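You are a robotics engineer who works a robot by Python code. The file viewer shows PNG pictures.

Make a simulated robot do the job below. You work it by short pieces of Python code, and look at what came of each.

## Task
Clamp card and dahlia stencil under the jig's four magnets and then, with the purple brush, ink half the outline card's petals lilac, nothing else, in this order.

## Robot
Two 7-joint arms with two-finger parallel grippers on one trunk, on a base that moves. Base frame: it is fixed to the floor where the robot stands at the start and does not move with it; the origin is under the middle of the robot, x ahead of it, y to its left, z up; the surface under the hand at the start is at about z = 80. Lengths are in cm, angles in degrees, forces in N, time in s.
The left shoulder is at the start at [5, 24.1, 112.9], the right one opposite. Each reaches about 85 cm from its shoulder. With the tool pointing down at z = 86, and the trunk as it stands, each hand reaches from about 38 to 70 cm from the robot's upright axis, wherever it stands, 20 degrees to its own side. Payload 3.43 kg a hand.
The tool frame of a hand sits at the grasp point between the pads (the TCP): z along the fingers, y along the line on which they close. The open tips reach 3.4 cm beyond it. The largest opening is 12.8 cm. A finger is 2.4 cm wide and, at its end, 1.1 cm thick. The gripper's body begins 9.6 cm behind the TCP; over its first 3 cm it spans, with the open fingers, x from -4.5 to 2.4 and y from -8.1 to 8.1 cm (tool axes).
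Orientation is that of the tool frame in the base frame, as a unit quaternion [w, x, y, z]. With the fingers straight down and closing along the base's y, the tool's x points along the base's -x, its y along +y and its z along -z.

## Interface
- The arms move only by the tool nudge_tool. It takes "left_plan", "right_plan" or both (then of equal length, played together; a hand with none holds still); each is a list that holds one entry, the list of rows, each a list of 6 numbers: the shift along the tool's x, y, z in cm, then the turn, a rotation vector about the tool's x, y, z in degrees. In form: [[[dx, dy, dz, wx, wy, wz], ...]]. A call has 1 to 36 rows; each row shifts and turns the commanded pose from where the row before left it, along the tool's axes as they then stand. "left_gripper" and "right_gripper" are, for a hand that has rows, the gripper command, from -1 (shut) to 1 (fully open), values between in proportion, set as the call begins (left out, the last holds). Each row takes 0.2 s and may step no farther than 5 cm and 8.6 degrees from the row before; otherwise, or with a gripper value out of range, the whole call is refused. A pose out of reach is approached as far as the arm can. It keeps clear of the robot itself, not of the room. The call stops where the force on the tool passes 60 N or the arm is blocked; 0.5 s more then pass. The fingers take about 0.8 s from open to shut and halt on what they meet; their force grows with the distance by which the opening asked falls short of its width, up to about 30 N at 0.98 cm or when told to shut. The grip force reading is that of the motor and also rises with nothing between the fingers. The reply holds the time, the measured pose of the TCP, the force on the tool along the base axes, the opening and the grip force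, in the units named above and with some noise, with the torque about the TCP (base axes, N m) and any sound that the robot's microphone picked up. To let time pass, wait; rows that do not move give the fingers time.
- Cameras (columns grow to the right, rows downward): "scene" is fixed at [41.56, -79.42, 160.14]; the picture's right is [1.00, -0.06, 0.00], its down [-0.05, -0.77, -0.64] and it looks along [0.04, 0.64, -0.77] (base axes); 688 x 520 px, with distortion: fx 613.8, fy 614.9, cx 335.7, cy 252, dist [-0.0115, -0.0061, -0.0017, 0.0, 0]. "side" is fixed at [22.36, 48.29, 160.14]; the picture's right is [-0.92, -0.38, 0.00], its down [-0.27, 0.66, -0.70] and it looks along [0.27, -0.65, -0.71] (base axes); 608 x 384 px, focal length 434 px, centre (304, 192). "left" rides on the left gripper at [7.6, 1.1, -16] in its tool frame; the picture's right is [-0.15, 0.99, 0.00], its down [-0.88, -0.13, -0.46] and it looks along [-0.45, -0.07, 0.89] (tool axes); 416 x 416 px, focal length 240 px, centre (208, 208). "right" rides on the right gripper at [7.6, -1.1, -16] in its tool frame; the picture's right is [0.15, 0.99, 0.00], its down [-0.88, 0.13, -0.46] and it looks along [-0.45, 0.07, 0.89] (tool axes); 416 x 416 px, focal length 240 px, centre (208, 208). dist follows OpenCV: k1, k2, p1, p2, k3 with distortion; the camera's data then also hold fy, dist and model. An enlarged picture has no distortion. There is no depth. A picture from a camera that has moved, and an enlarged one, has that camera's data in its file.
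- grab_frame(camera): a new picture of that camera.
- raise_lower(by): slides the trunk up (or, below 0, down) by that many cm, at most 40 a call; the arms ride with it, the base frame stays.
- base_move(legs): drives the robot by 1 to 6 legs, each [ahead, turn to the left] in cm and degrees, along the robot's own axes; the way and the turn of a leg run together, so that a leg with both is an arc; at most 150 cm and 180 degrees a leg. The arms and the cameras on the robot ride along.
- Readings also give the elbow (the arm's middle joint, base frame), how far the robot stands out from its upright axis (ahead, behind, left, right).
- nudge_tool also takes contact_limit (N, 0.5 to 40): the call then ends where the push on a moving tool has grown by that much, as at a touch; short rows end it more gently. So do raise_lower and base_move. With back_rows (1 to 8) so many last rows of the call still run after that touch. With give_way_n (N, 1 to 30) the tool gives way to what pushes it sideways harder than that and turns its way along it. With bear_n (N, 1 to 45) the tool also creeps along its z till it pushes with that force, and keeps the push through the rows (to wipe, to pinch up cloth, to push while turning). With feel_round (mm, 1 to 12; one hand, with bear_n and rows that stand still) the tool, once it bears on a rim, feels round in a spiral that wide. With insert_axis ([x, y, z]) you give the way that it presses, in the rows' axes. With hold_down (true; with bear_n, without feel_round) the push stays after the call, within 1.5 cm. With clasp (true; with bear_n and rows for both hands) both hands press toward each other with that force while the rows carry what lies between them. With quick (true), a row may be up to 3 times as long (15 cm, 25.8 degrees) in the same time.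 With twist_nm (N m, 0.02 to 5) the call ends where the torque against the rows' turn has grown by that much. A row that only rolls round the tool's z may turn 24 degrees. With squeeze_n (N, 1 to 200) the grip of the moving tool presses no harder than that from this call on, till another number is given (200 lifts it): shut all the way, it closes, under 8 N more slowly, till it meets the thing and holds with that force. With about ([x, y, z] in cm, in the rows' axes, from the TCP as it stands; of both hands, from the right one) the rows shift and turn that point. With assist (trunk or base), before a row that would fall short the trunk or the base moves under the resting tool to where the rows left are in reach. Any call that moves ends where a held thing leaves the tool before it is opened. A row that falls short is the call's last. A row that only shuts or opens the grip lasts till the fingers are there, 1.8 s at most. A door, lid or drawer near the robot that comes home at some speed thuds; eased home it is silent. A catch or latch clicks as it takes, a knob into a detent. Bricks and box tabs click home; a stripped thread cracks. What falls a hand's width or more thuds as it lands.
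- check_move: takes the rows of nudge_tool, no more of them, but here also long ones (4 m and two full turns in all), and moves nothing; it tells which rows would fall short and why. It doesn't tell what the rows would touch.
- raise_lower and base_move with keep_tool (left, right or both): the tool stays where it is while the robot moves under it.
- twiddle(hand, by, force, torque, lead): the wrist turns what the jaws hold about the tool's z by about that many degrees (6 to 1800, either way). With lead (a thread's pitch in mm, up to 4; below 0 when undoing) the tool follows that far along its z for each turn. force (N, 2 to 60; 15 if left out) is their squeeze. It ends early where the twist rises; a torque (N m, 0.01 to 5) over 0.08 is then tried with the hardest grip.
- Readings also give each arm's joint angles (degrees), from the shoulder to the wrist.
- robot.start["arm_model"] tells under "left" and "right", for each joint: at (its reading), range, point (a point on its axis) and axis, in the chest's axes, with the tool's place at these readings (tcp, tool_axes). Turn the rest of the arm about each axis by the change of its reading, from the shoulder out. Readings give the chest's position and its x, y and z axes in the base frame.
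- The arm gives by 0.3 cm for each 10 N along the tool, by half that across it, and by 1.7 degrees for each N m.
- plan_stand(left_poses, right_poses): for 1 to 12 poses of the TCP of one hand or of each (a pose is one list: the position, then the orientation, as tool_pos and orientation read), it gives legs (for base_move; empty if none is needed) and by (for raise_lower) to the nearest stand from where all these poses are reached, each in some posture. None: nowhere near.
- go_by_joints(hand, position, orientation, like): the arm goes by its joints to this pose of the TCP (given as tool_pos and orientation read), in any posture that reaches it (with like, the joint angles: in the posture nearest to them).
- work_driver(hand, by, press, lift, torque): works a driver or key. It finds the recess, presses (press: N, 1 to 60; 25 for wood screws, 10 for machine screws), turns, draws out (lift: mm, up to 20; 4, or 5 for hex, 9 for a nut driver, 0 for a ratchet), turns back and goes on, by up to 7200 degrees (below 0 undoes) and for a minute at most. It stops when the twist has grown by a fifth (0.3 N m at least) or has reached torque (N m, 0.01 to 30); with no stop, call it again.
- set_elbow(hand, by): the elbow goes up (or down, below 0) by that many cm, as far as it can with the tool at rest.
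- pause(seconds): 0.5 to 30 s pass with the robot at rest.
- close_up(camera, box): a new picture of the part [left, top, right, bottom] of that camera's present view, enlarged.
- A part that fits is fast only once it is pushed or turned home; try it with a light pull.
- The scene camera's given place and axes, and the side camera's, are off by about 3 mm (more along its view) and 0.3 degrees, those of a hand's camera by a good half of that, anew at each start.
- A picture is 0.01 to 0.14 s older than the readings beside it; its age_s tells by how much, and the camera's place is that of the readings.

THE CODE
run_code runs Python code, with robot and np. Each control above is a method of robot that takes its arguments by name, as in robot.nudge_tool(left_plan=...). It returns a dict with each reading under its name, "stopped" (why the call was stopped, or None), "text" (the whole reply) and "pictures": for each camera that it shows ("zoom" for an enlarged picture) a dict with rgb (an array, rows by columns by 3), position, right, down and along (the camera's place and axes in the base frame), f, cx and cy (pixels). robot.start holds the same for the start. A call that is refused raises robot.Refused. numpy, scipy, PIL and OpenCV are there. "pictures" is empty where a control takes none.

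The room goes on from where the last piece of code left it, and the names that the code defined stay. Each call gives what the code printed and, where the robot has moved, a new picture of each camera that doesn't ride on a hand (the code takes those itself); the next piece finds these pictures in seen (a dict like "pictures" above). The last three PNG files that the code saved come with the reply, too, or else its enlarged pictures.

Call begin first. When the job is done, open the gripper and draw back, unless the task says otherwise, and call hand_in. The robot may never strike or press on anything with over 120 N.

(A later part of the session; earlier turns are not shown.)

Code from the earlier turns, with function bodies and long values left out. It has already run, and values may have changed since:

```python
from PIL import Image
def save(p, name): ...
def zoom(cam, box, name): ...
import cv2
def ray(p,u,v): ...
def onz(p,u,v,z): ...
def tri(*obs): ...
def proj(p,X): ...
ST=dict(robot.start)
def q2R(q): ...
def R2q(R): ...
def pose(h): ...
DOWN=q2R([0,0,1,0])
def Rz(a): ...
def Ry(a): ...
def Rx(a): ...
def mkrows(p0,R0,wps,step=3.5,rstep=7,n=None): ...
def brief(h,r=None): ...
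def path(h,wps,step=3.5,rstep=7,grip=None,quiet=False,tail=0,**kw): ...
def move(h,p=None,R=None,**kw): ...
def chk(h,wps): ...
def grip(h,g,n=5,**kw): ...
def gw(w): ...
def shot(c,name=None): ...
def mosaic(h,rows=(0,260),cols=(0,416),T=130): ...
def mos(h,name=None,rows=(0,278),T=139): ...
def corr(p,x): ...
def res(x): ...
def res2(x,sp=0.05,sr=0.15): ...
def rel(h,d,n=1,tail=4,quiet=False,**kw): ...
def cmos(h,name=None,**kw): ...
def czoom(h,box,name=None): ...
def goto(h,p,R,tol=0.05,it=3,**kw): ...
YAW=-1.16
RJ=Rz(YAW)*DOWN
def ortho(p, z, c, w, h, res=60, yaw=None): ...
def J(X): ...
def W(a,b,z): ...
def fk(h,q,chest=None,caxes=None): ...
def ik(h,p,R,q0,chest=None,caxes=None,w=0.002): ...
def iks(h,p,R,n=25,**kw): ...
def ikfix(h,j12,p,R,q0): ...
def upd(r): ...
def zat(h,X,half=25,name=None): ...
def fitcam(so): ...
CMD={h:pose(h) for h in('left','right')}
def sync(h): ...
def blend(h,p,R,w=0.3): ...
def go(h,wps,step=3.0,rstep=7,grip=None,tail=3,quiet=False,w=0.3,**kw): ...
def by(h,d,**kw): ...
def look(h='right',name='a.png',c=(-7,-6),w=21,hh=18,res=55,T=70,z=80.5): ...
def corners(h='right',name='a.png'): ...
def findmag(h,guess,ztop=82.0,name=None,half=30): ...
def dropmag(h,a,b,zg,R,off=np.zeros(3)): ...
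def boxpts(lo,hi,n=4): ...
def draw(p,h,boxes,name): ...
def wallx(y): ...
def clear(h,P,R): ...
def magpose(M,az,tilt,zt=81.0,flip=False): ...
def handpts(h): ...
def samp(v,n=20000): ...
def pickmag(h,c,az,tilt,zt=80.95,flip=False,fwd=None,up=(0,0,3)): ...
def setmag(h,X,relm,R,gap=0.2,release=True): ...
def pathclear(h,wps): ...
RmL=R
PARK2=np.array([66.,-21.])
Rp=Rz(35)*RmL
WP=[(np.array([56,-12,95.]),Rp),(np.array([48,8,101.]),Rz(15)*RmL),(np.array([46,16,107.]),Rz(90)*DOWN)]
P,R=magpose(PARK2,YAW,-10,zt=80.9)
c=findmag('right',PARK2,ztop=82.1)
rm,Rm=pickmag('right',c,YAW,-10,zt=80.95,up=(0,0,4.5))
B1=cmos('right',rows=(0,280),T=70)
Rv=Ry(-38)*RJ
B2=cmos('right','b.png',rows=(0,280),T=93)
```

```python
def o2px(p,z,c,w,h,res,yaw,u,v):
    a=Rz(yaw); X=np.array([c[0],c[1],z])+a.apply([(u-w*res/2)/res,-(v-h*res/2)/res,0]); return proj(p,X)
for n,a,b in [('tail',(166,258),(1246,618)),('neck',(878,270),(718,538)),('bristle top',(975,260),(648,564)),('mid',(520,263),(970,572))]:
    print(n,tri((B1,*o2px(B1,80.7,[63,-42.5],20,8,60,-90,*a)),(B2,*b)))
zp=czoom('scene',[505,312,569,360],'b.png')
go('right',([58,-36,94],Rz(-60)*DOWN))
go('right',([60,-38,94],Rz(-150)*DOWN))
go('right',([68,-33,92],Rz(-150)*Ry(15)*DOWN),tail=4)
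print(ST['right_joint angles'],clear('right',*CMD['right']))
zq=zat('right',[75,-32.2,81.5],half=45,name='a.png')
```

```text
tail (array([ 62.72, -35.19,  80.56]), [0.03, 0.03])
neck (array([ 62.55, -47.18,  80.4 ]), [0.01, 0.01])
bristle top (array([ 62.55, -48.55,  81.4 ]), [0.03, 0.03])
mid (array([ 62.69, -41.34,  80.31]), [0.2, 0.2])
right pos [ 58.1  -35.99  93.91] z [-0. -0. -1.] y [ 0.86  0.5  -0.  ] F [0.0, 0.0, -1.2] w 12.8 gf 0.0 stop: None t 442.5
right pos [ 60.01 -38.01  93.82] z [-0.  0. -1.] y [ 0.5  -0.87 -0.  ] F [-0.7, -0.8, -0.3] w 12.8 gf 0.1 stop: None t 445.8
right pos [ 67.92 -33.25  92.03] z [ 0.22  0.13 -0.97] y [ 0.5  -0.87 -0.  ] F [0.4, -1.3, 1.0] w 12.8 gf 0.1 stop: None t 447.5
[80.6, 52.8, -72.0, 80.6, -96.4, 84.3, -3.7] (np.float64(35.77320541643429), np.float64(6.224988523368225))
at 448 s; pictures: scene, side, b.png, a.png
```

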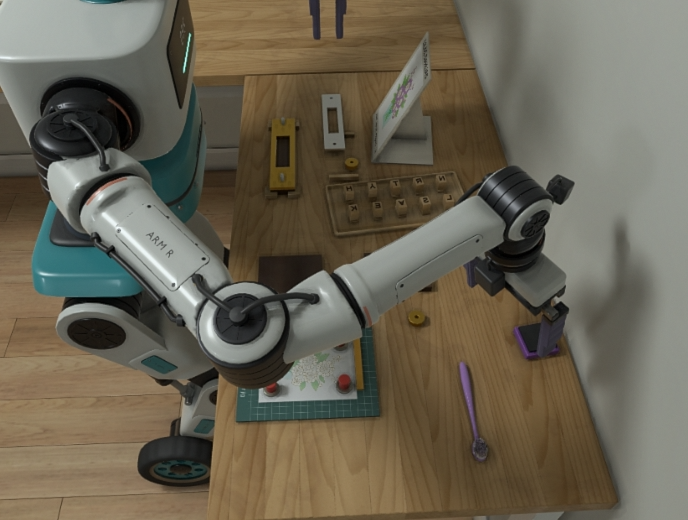

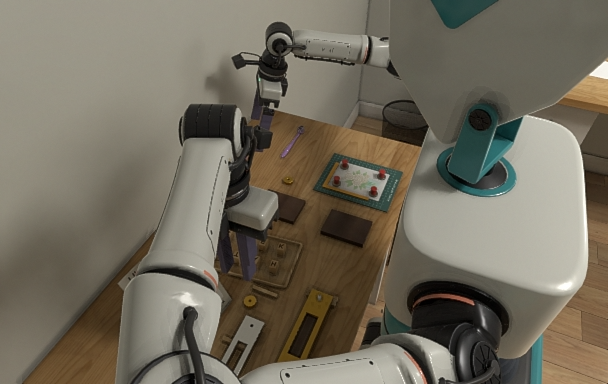

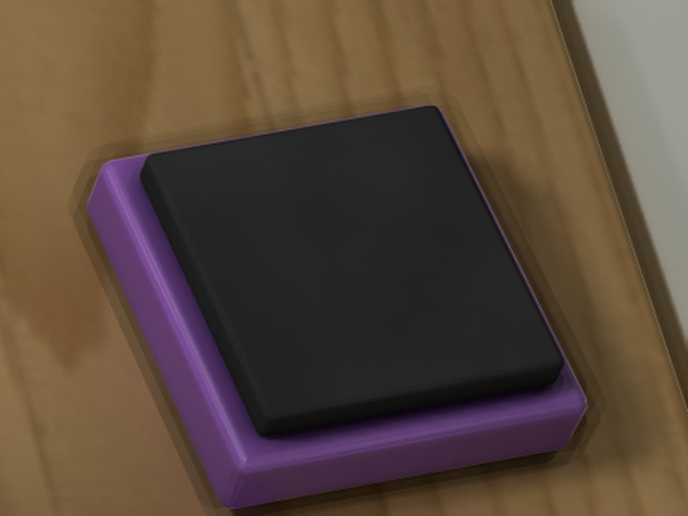

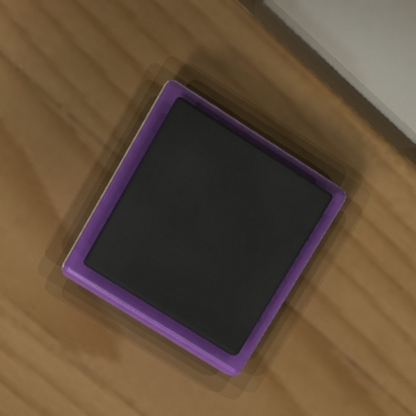

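```python
pc=[tri((zp,*a),(zq,*b)) for a,b in [((152,155),(84,263)),((440,106),(180,97)),((563,365),(333,196)),((266,418),(238,355))]]
print(pc); PAD=np.mean([p[0] for p in pc],axis=0); print(PAD)
BT=np.array([62.72,-35.19,80.56]); BN=np.array([62.55,-47.18,80.4])
baz=np.degrees(np.arctan2(*(BN-BT)[1::-1])); print('head azimuth',baz)
def RH(az,tilt=0): return Rz(az-180)*Ry(tilt)*DOWN   # camera side towards azimuth az, fingers leaning that way
gp=BT+(BN-BT)*(6.3/12.0); print(gp)
go('right',[([60,-38,94],RH(0)),([61,-40,92],RH(-45)),(np.r_[gp[:2],87],RH(baz))],grip=gw(3.5),tail=4)
print(ST['right_joint angles'])
B3=cmos('right','a.png')
Image.fromarray(ortho(B3,80.5,[62.6,-42.5],20,8,res=60,yaw=baz)).save('b.png')
```

```text
[(array([ 72.04, -30.65,  82.2 ]), [0.01, 0.01]), (array([ 76.32, -30.11,  82.2 ]), [0.01, 0.01]), (array([ 76.87, -34.33,  82.1 ]), [0.02, 0.02]), (array([ 72.61, -34.9 ,  82.09]), [0.05, 0.05])]
[ 74.46 -32.5   82.15]
head azimuth -90.81231275243586
[ 62.63 -41.48  80.48]
right pos [ 62.57 -41.61  86.93] z [ 0.  0. -1.] y [-1.    0.02 -0.  ] F [0.4, 0.4, -0.6] w 3.48 gf 0.2 stop: None t 452.2
[75.8, 56.4, -72.8, 75.8, -99.0, 92.9, 109.1]
at 452 s; pictures: scene, side, a.png, b.png
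```

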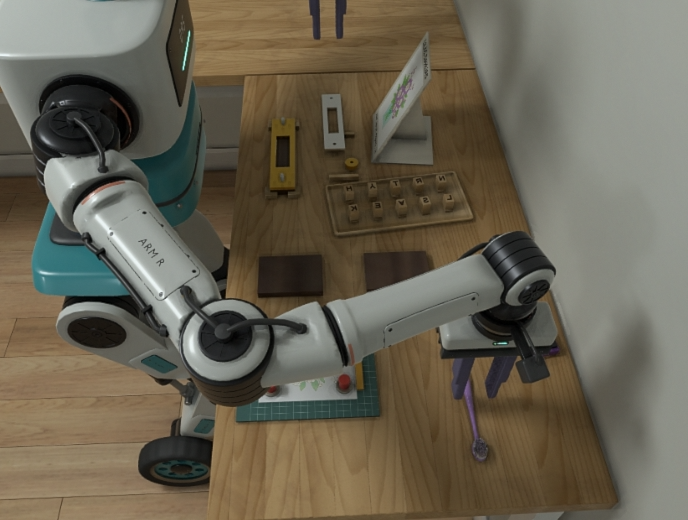

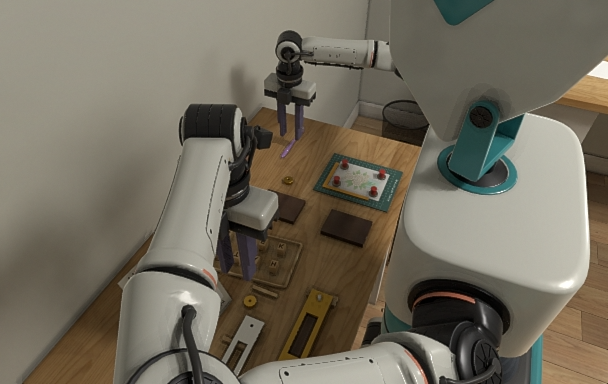

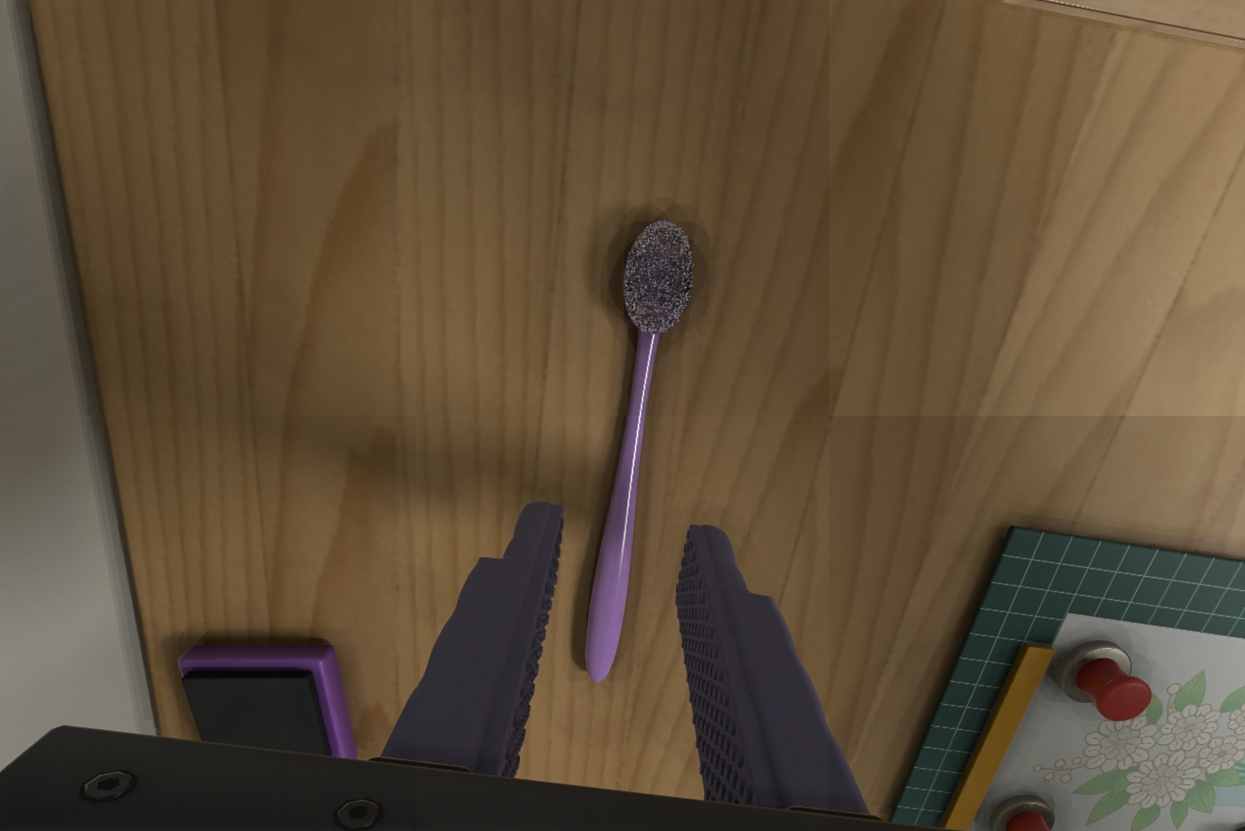

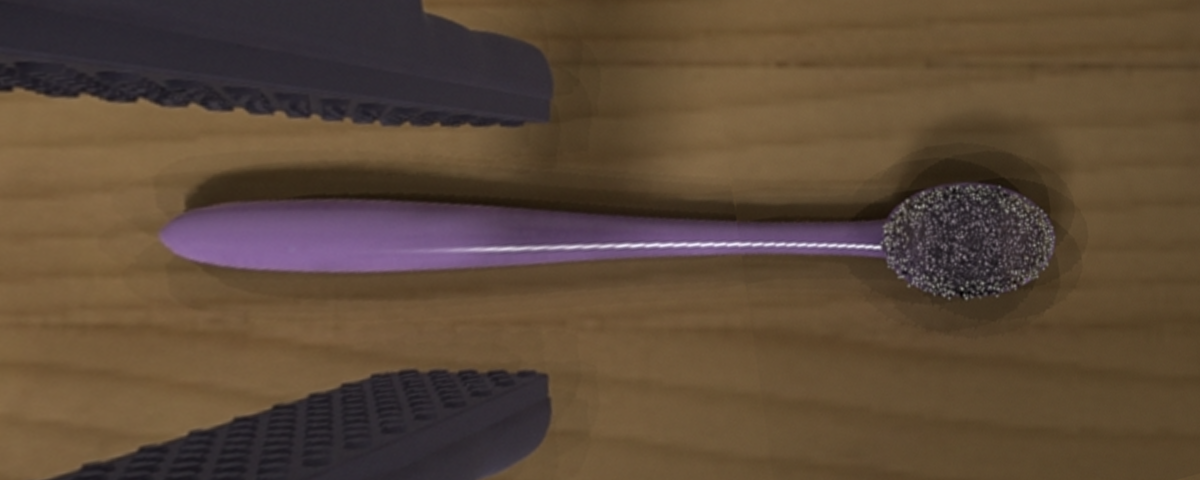

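```python
Rb=RH(baz-0.4)
go('right',(np.r_[gp[:2],84.2],Rb),step=0.6,grip=gw(2.4))
r=by('right',[0,0,-1.0],step=0.08,contact_limit=2,tail=0)
ZT=pose('right')[0][2]
by('right',[0,0,0.08],tail=3)
BRUSHPICK=CMD['right']
grip('right',-1,n=7,squeeze_n=15)
by('right',[0,0,4],step=0.6)
B4=cmos('right','a.png')
```

```text
right pos [ 62.43 -41.56  84.27] z [ 0.  0. -1.] y [-1.    0.02 -0.  ] F [-0.4, -0.3, 0.6] w 2.37 gf 0.1 stop: None t 453.9
right pos [ 62.63 -41.37  83.43] z [ 0.  0. -1.] y [-1.    0.02 -0.  ] F [0.1, 0.1, 0.3] w 2.37 gf 0.1 stop: stopped in row 12 (right hand): the force on the tool changed by as much as was asked; the commanded pose now lies on the row's line, as far along as the tool got t 456.9
right pos [ 62.62 -41.38  83.43] z [ 0.  0. -1.] y [-1.    0.02 -0.  ] F [-0.5, 0.2, -0.3] w 2.37 gf 0.1 stop: None t 457.8
right pos [ 62.59 -41.41  83.46] z [-0.  0. -1.] y [-1.    0.02  0.  ] F [-0.4, 0.3, -0.5] w 0.96 gf 16.7 stop: None t 460.2
right pos [ 62.77 -41.39  87.45] z [-0.  0. -1.] y [-1.    0.02  0.  ] F [0.2, 0.0, -0.3] w 0.96 gf 16.4 stop: None t 462.3
at 462 s; pictures: scene, side, a.png
```

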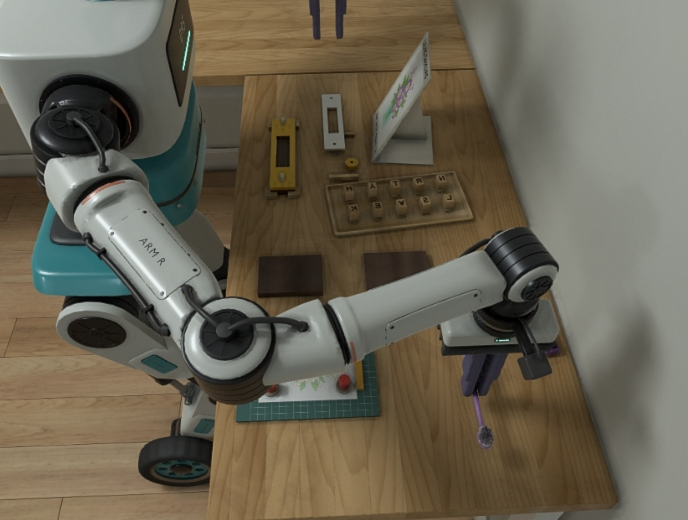

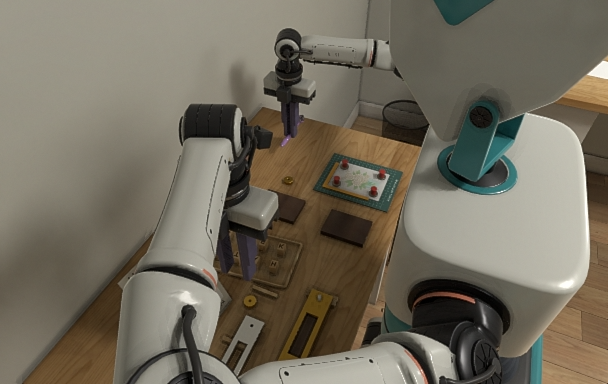

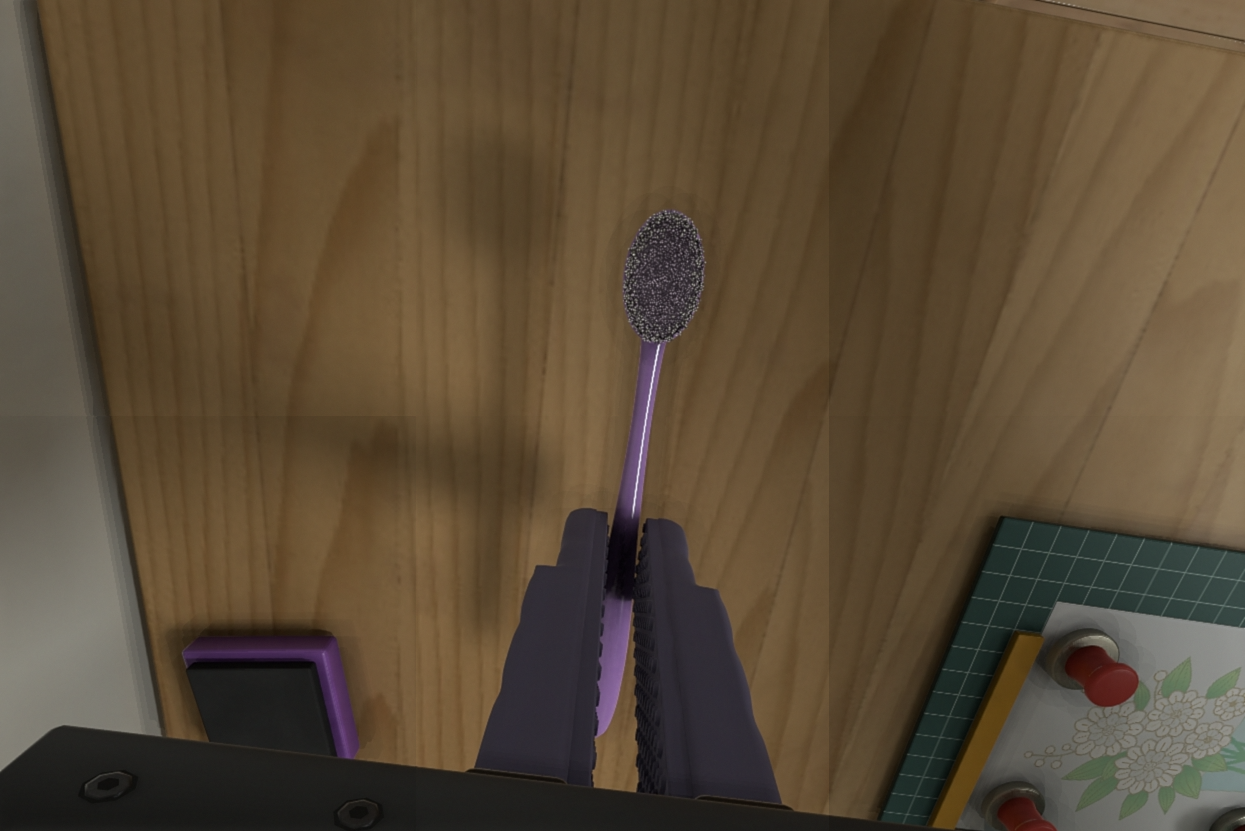

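```python
HR=np.array([52.,-24.,102.]); RHo=RH(-90)
RL0=Rz(90)*Ry(90)*DOWN
HL=np.array([52.,-24+2.2+3.4,99.])
q=np.array([80,40,-70,100,-50,50,-60.])
for a in (0,45,90,135,180):
    q,e,mg=ik('left',HL,RL0*Rz(a),q); print(a,np.round(q),round(e,2),fk('left',q)[2][3], clear('left',HL,RL0*Rz(a)))
WL=[(np.array([47,5,106.]),Rz(90)*Ry(45)*DOWN),(HL+[0,9,0],RL0)]
pathclear('left',WL); chk('left',WL+[(HL,RL0),(HL,RL0*Rz(90)),(HL,RL0*Rz(180))]); chk('left',WL+[(HL,RL0),(HL,RL0*Rz(-90)),(HL,RL0*Rz(-180))])
chk('right',[(HR,RHo)])
```

```text
0 [ 54.  19. -71.  96. -53.  23. -69.] 0.0 [39.54 32.4  96.03] (np.float64(5.28109890607627), np.float64(20.883892399999993))
45 [  49.   17.  -64.   96.  -64.   27. -108.] 0.0 [38.21 31.42 93.86] (np.float64(5.502264003742379), np.float64(21.14922069120241))
90 [  44.   15.  -59.   96.  -71.   32. -149.] 0.0 [37.01 30.35 92.14] (np.float64(5.28109890607627), np.float64(23.108224399999997))
135 [  45.   16.  -60.  102.  -90.   28. -172.] 1.88 [37.26 31.01 92.61] (np.float64(5.502264003742379), np.float64(21.14922069120241))
180 [  83.   19. -108.   96. -130.  -22. -151.] 0.0 [ 44.59  32.55 109.05] (np.float64(5.281098906076276), np.float64(20.883892399999993))
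[ 47.   5. 106.] sign 12.9 wall 26.2
[52.  -9.4 99. ] sign 4.5 wall 21.0
left hand would fall short: row 5 (row 5: joint 7 at its end (1 is at the shoulder); short by 0.0 cm and 62.0 degrees; another posture of the arm reaches the last pose; with assist the robot looks for a place from which the rows are in reach)
every row is in reach
every row is in reach
at 462 s; pictures: scene, side
```

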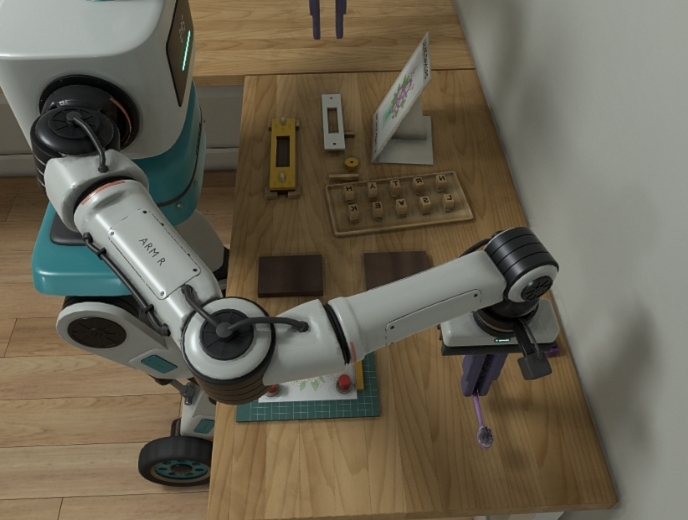

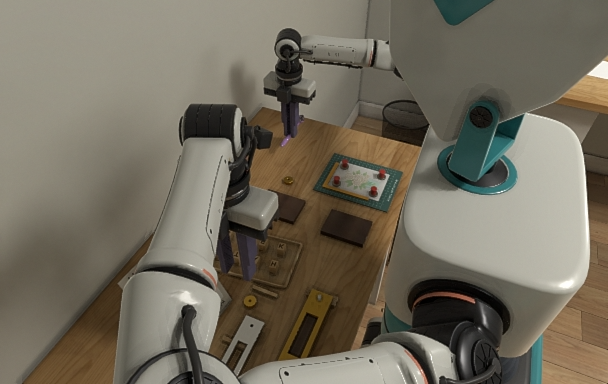

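```python
go('right',[(np.array([60,-38,94.]),RHo),(HR,RHo)],tail=4)
print(ST['right_joint angles'])
go('left',[WL[0],(HL+[0,8,0],RL0)],grip=gw(3.6),tail=4)
print(ST['left_joint angles'],ST['left_elbow'])
L1=cmos('left','a.png')
zh=zat('scene',HR+[0,2,-3],half=70,name='b.png')
zh2=zat('side',HR+[0,2,-3],half=45,name='c.png')
```

```text
right pos [ 51.97 -23.88 102.1 ] z [-0.  0. -1.] y [-1.    0.01  0.  ] F [0.2, -0.2, -0.7] w 0.96 gf 17.0 stop: None t 465.0
[99.4, 52.4, -79.4, 108.7, -78.3, 105.1, 148.9]
left pos [ 52.08 -10.42  98.96] z [ 0. -1. -0.] y [-1. -0. -0.] F [-0.5, 0.3, 0.4] w 3.56 gf 0.1 stop: None t 468.7
[55.2, 33.3, -72.0, 103.3, -36.5, 25.8, -81.2] [37.73, 39.71, 98.07]
at 469 s; pictures: scene, side, a.png, b.png, c.png
```

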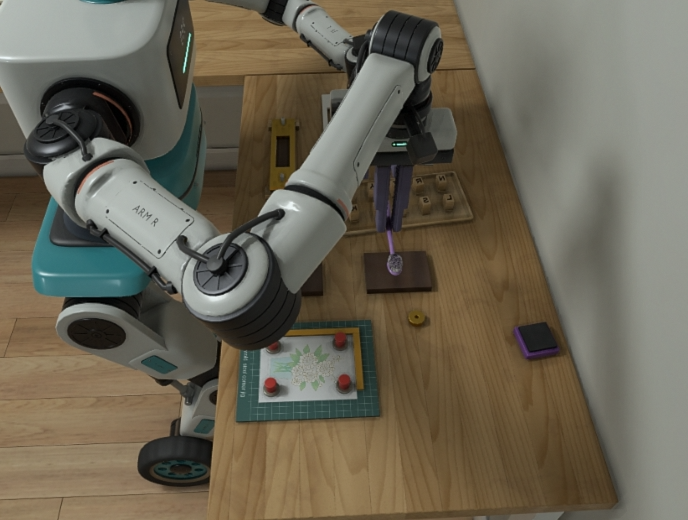

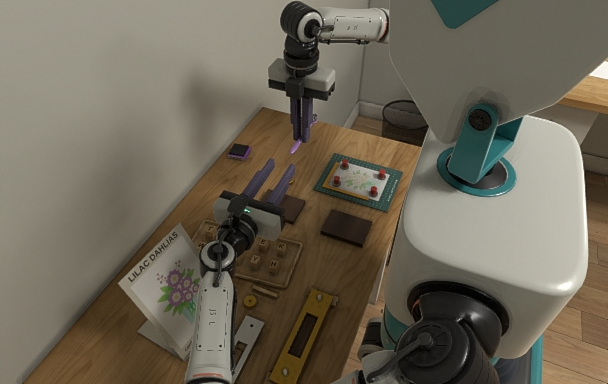

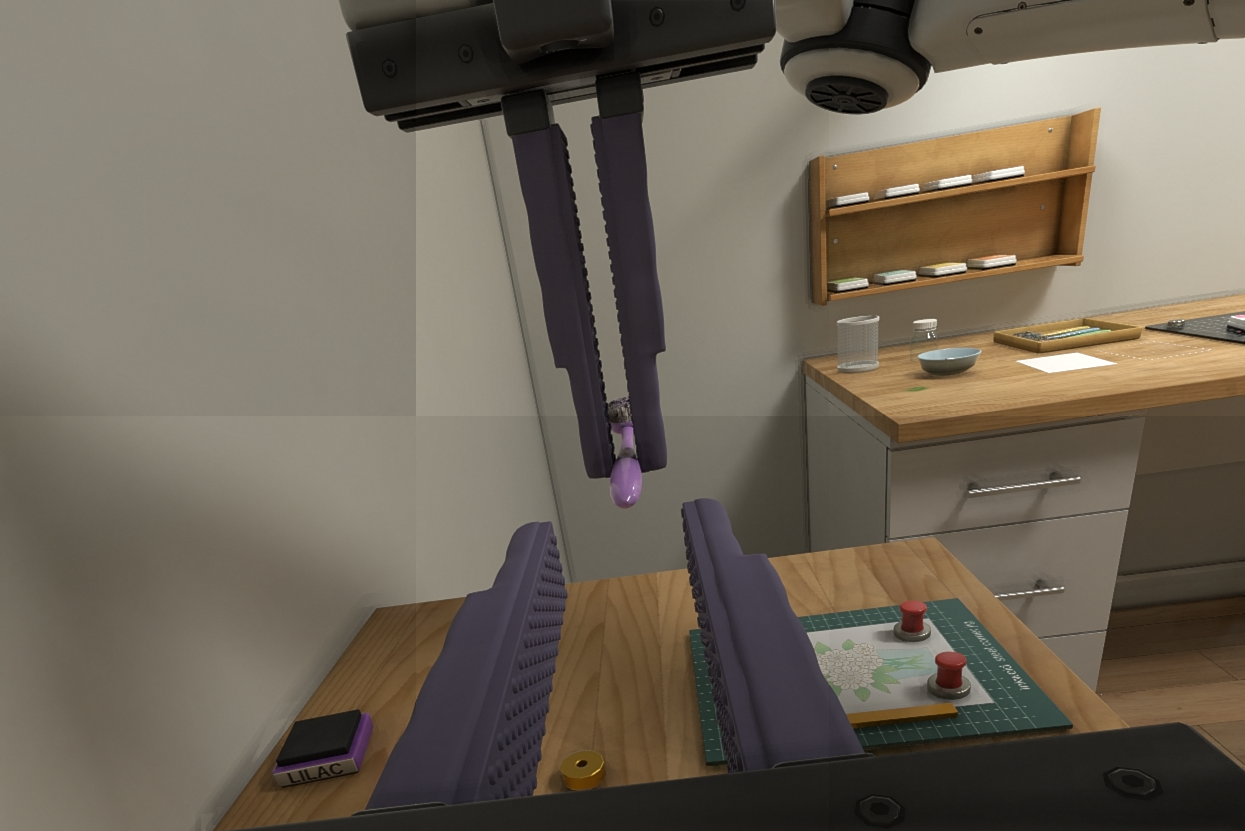

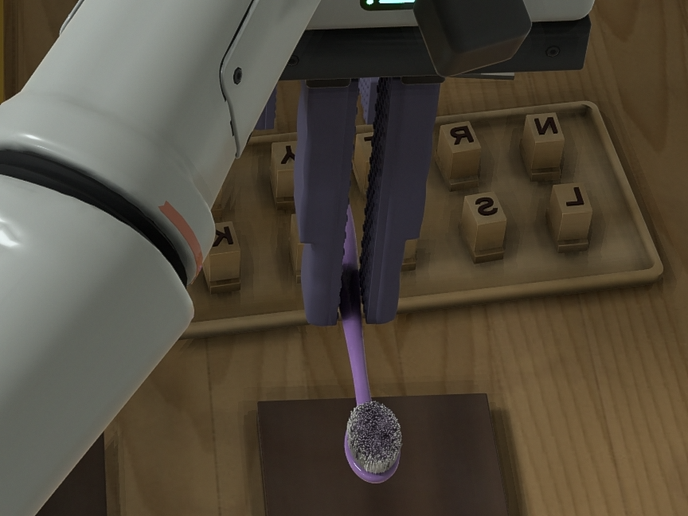

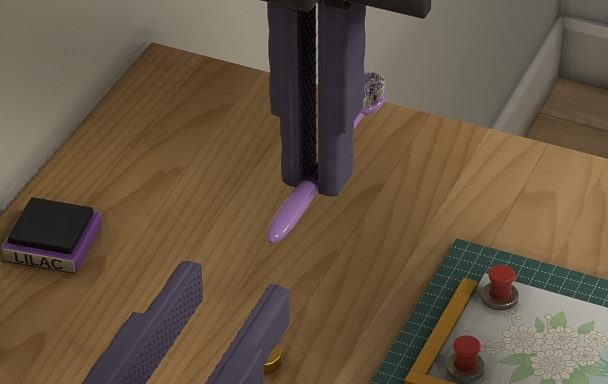

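```python
print(tri((L1,626,501),(zh2,272,239)), onz(L1,626,501,99.2))
HL=np.array([52.0,-18.2,99.12])
go('left',(HL,RL0),step=0.8,tail=4,contact_limit=3)
czoom('left',[150,110,270,230],'a.png')
zh2=zat('side',HR+[0,2,-3],half=35,name='c.png')
```

```text
(array([ 51.84, -17.45,  99.45]), [0.0, 0.0]) [ 51.88 -18.27  99.2 ]
left pos [ 52.15 -18.24  99.02] z [ 0. -1.  0.] y [-1.  0.  0.] F [-0.8, -1.0, -0.1] w 3.56 gf 0.1 stop: None t 472.8
at 473 s; pictures: scene, side, a.png, c.png
```

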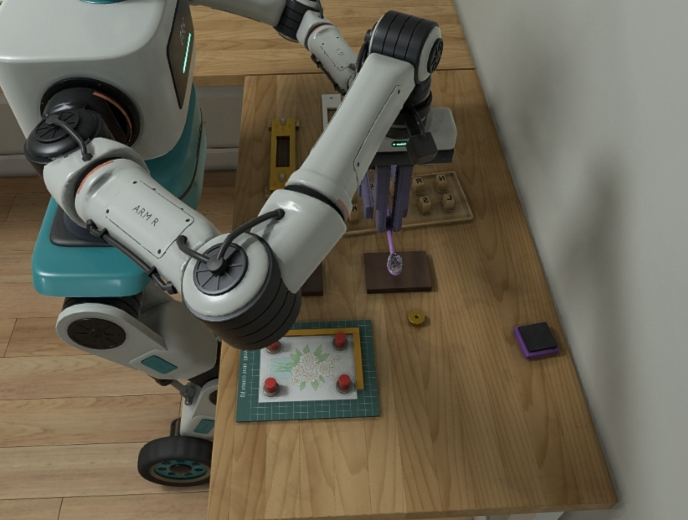

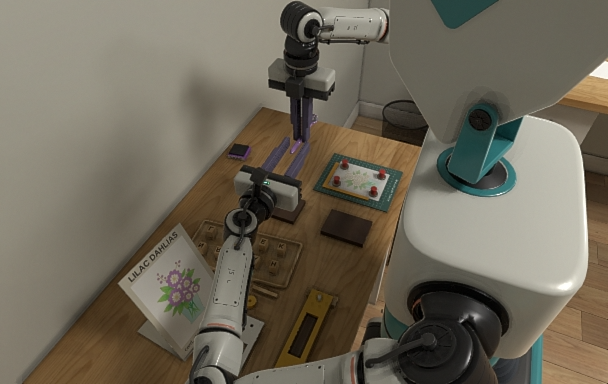

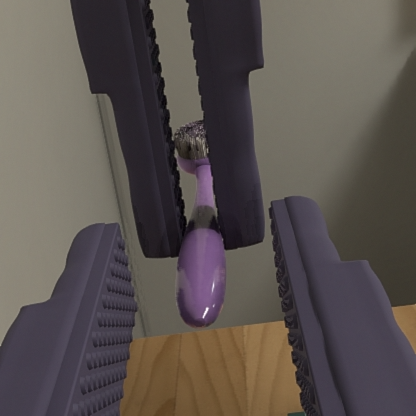

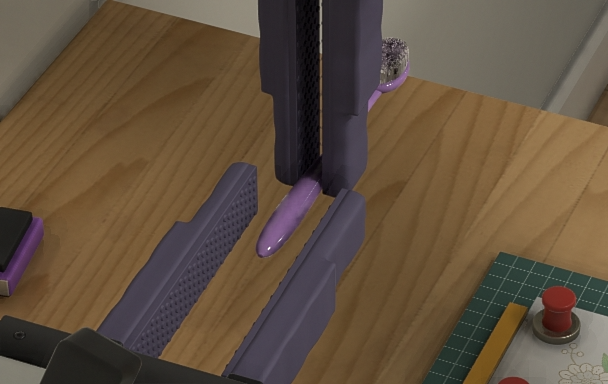

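```python
grip('left',-1,n=7,squeeze_n=15)
print(ST['right_force'])
if 0.8<ST['left_gripper_width']<1.5:
    grip('right',gw(6),n=5)
    go('right',(HR+[0,-0.5,2.5],RHo),step=0.8,grip=1)
    p,R=CMD['left']
    go('left',(p,R*Rz(-90)),rstep=6,tail=4)
    Pf=cmos('right',rows=(0,280),T=70)
    Image.fromarray(ortho(Pf,99.1,[52,-25],17,5,res=75,yaw=-90)).save('a.png')
    zat('scene',HR+[0,-2,-3],half=60,name='b.png')
```

```text
left pos [ 52.15 -18.23  99.02] z [-0. -1. -0.] y [-1.  0. -0.] F [-0.4, 0.5, 0.0] w 1.1 gf 15.4 stop: None t 475.6
[0.0, 0.1, -0.5]
right pos [ 52.01 -23.9  102.1 ] z [-0.  0. -1.] y [-1.  0.  0.] F [-0.4, -0.2, 0.3] w 5.95 gf 0.1 stop: None t 477.4
right pos [ 52.19 -24.51 104.49] z [-0.  0. -1.] y [-1.  0.  0.] F [-0.7, 0.2, 0.1] w 12.77 gf 0.1 stop: None t 478.9
left pos [ 52.12 -18.25  99.08] z [ 0. -1.  0.] y [-0.  0.  1.] F [-0.2, -0.9, 0.5] w 1.11 gf 15.0 stop: None t 482.8
at 483 s; pictures: scene, side, a.png, b.png
```

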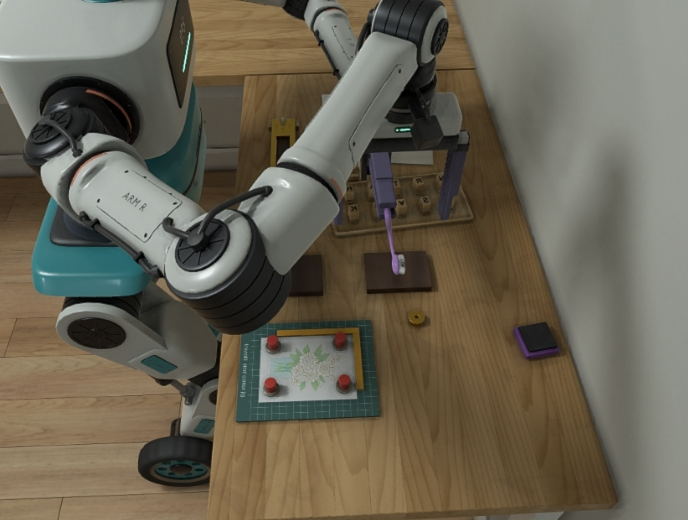

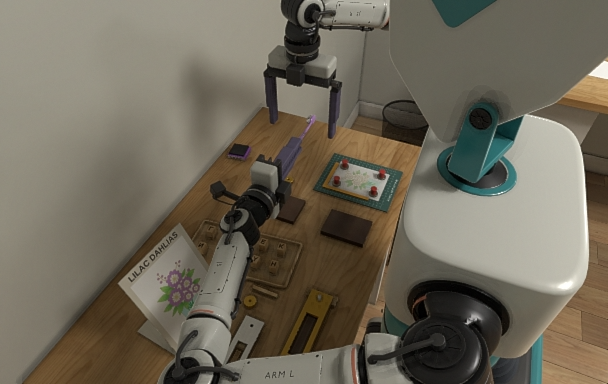

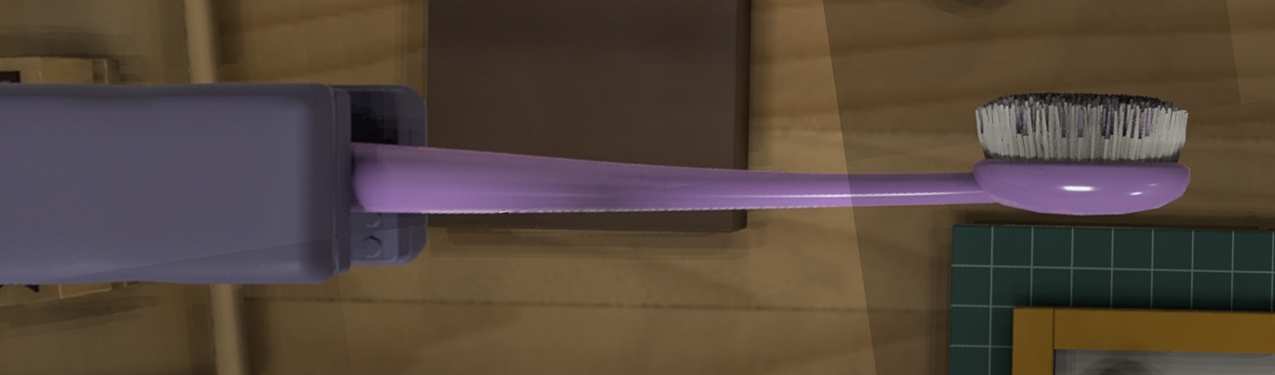

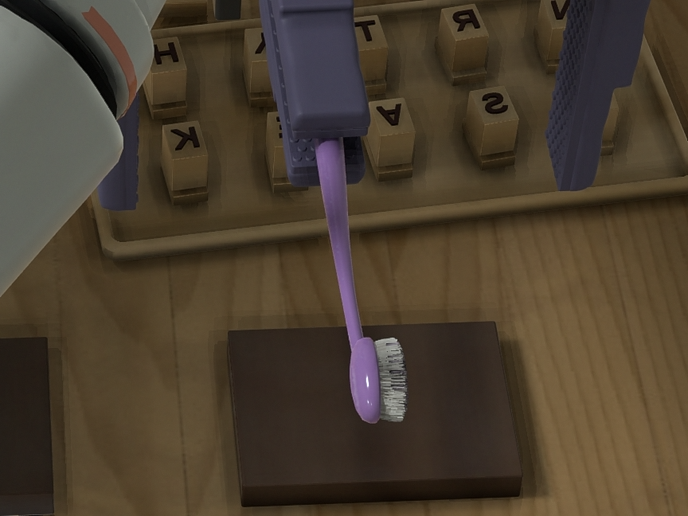

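```python
p,R=CMD['left']
go('left',(p,RL0*Rz(-179.9)),rstep=6,tail=4)
print(ST['left_joint angles'])
Pg=cmos('right',rows=(0,280),T=70)
Image.fromarray(ortho(Pg,99.1,[52,-25],17,5,res=75,yaw=-90)).save('a.png')
zl=czoom('left',[150,90,270,210],'b.png')
zh=zat('scene',HR+[0,-2,-3],half=60,name='c.png')
```

```text
left pos [ 52.1  -18.25  99.06] z [ 0. -1. -0.] y [1. 0. 0.] F [-0.6, 0.4, 0.2] w 1.11 gf 14.6 stop: None t 486.7
[80.1, 20.5, -103.0, 96.3, 40.1, 18.8, 36.8]
at 487 s; pictures: scene, side, a.png, b.png, c.png
```

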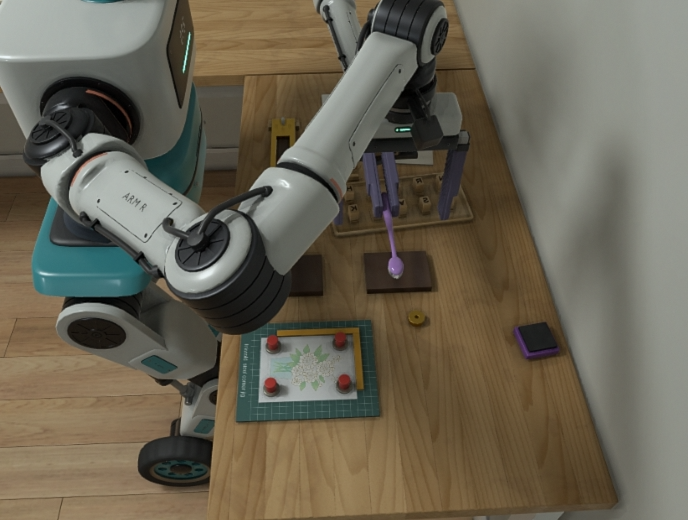

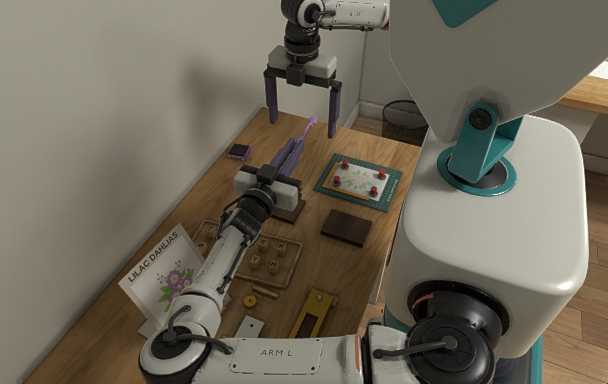

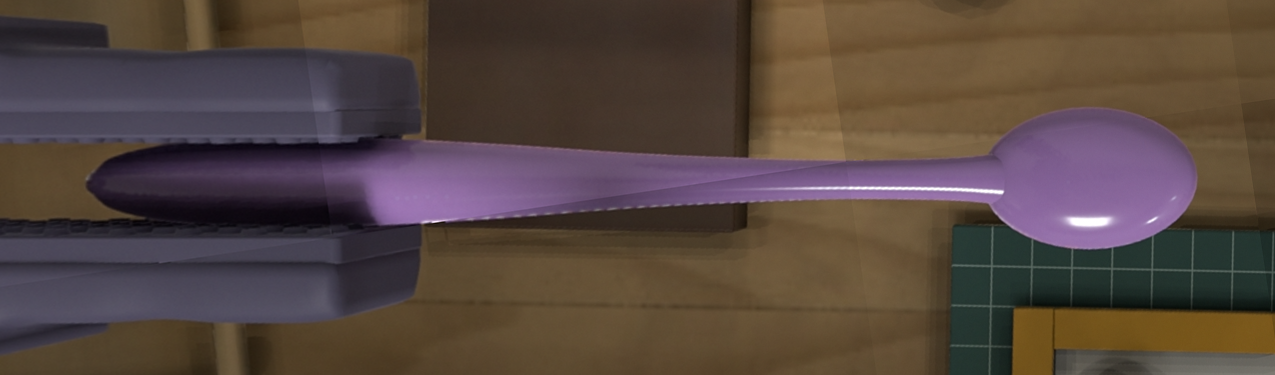

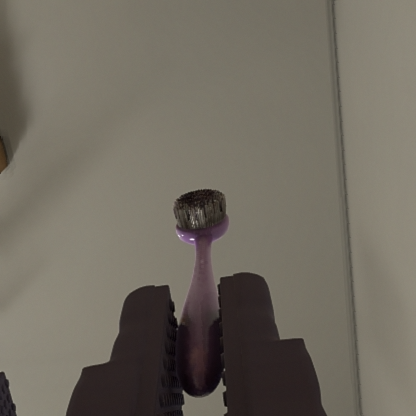

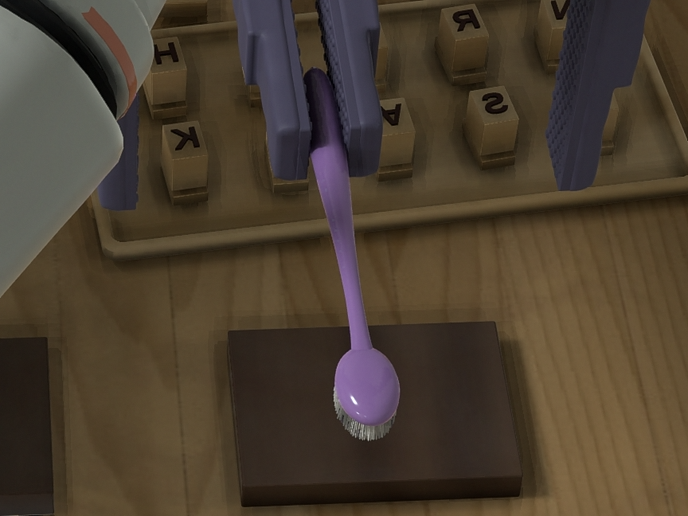

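```python
HR2=np.array([52.08,-24.0,101.92])
grip('right',gw(3),n=4)
go('right',(HR2,RH(-89.7)),step=0.5,tail=4,contact_limit=3)
zh=zat('scene',HR+[0,0,-3],half=35,name='a.png')
zh2=zat('side',HR+[0,0,-3],half=25,name='b.png')
zl=czoom('left',[170,120,250,200],'c.png')
```

```text
right pos [ 52.19 -24.51 104.48] z [-0.  0. -1.] y [-1.  0.  0.] F [-0.4, -0.1, -0.4] w 2.97 gf 0.1 stop: None t 491.7
right pos [ 52.05 -24.06 101.83] z [-0. -0. -1.] y [-1.   -0.01  0.  ] F [-0.3, 0.1, 0.3] w 2.97 gf 0.0 stop: None t 493.9
at 494 s; pictures: scene, side, a.png, b.png, c.png
```

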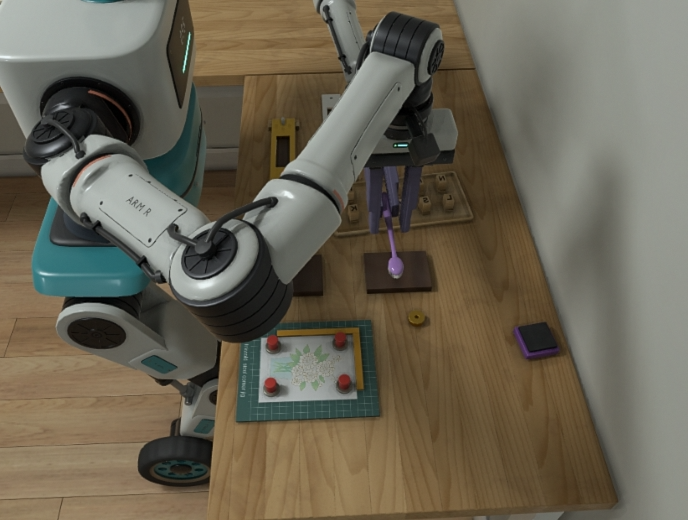

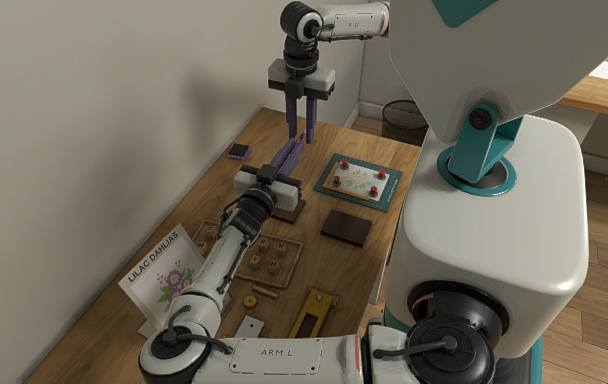

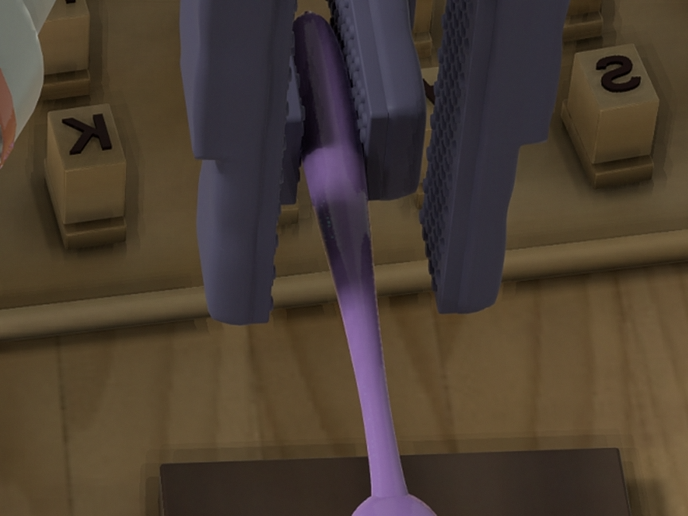

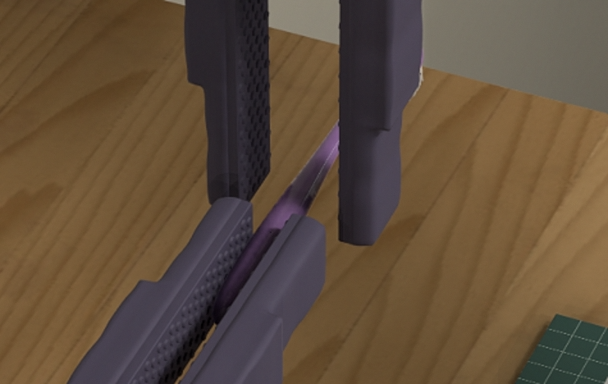

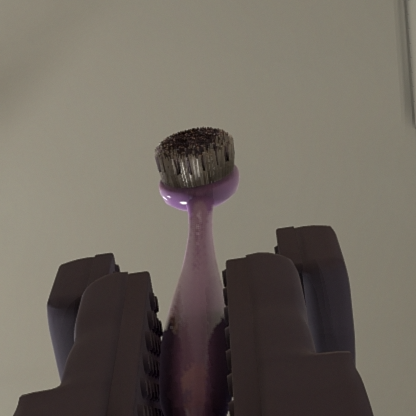

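```python
grip('right',-1,n=7,squeeze_n=15)
print(ST['left_force'])
if 0.6<ST['right_gripper_width']<1.3:
    grip('left',gw(3.6),n=5)
    grip('right',-1,n=4,squeeze_n=200)
    by('left',[0,7,0],step=1.0)
    czoom('right',[168,40,268,140],'a.png')
    czoom('left',[170,110,250,190],'b.png')
```

```text
right pos [ 52.06 -24.06 101.83] z [-0. -0. -1.] y [-1.   -0.01  0.  ] F [0.1, 0.0, 0.4] w 0.91 gf 14.7 stop: None t 496.5
[-0.5, 0.8, -0.4]
left pos [ 52.1  -18.25  99.06] z [ 0. -1. -0.] y [1. 0. 0.] F [-0.6, -0.6, 0.3] w 3.62 gf 0.1 stop: None t 498.3
right pos [ 52.05 -24.06 101.82] z [-0. -0. -1.] y [-1.   -0.01  0.  ] F [0.1, 0.8, 0.2] w 0.9 gf 30.3 stop: None t 499.2
left pos [ 52.09 -11.01  99.17] z [ 0.   -1.   -0.01] y [ 1. -0.  0.] F [-0.5, -0.3, -0.1] w 3.62 gf 0.0 stop: None t 501.3
at 501 s; pictures: scene, side, a.png, b.png
```

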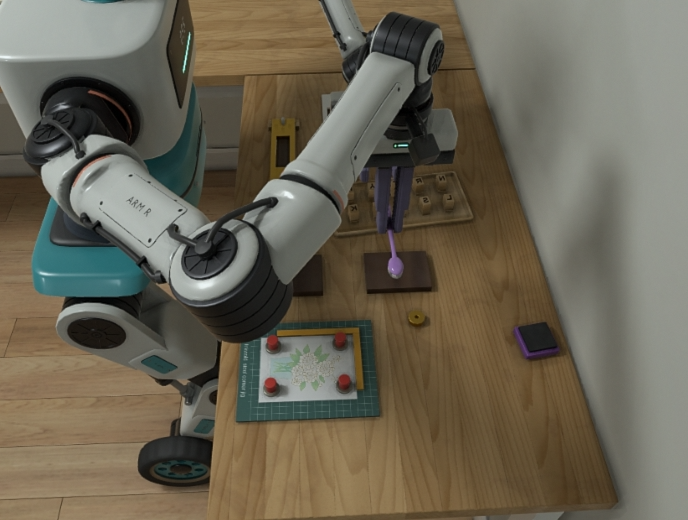

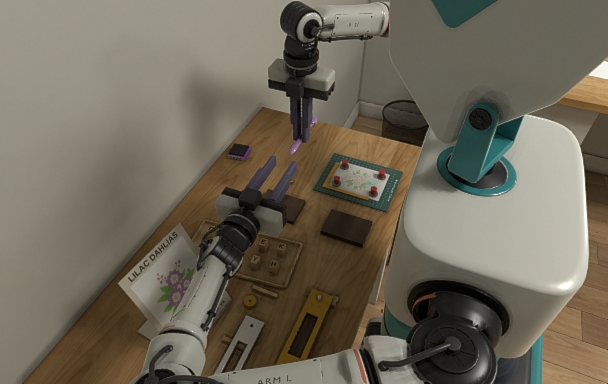

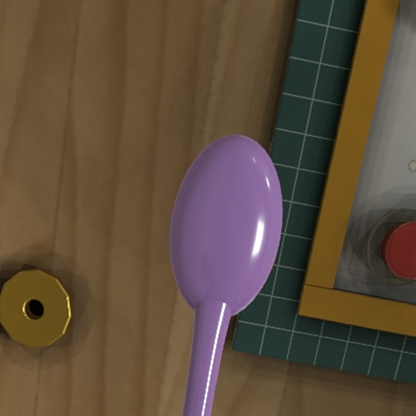

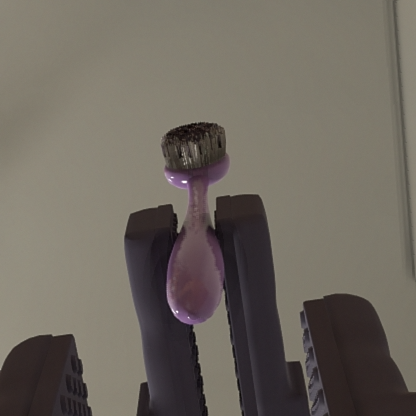

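```python
grip('left',1,n=4,squeeze_n=200)
go('right',[([52,-25,101],RH(-45)),([50,-24,100],RH(0))],tail=5)
Lp=cmos('left',rows=(70,210),T=70)
P,R=pose('right')
def plane_img(p,O,e1,e2,w,h,res):
    Wd,Hd=int(w*res),int(h*res)
    uu,vv=np.meshgrid((np.arange(Wd)+.5-Wd/2)/res,-(np.arange(Hd)+.5-Hd/2)/res)
    X=O+uu[...,None]*e1+vv[...,None]*e2-p['position']; zz=X@p['along']
    return cv2.remap(p['rgb'],(p['cx']+p['f']*(X@p['right'])/zz).astype(np.float32),(p['cy']+p['f']*(X@p['down'])/zz).astype(np.float32),cv2.INTER_CUBIC)
im=plane_img(Lp,P+R.apply([1,0,3]),R.apply([1,0,0]),R.apply([0,0,-1]),17,5,75)
Image.fromarray(np.clip(im*1.6,0,255).astype(np.uint8)).save('a.png')
zr=czoom('right',[183,60,253,130],'b.png')
print(Lp['position'],P)
```

```text
left pos [ 52.1  -11.01  99.17] z [ 0. -1. -0.] y [1. 0. 0.] F [0.7, -0.6, 0.2] w 12.78 gf 0.2 stop: None t 503.3
right pos [ 50.02 -24.05  99.91] z [ 0. -0. -1.] y [ 0. -1.  0.] F [-0.1, 0.0, 0.1] w 0.9 gf 29.7 stop: None t 507.2
[53.    4.87 91.69] [ 50.02 -24.05  99.91]
at 507 s; pictures: scene, side, a.png, b.png
```

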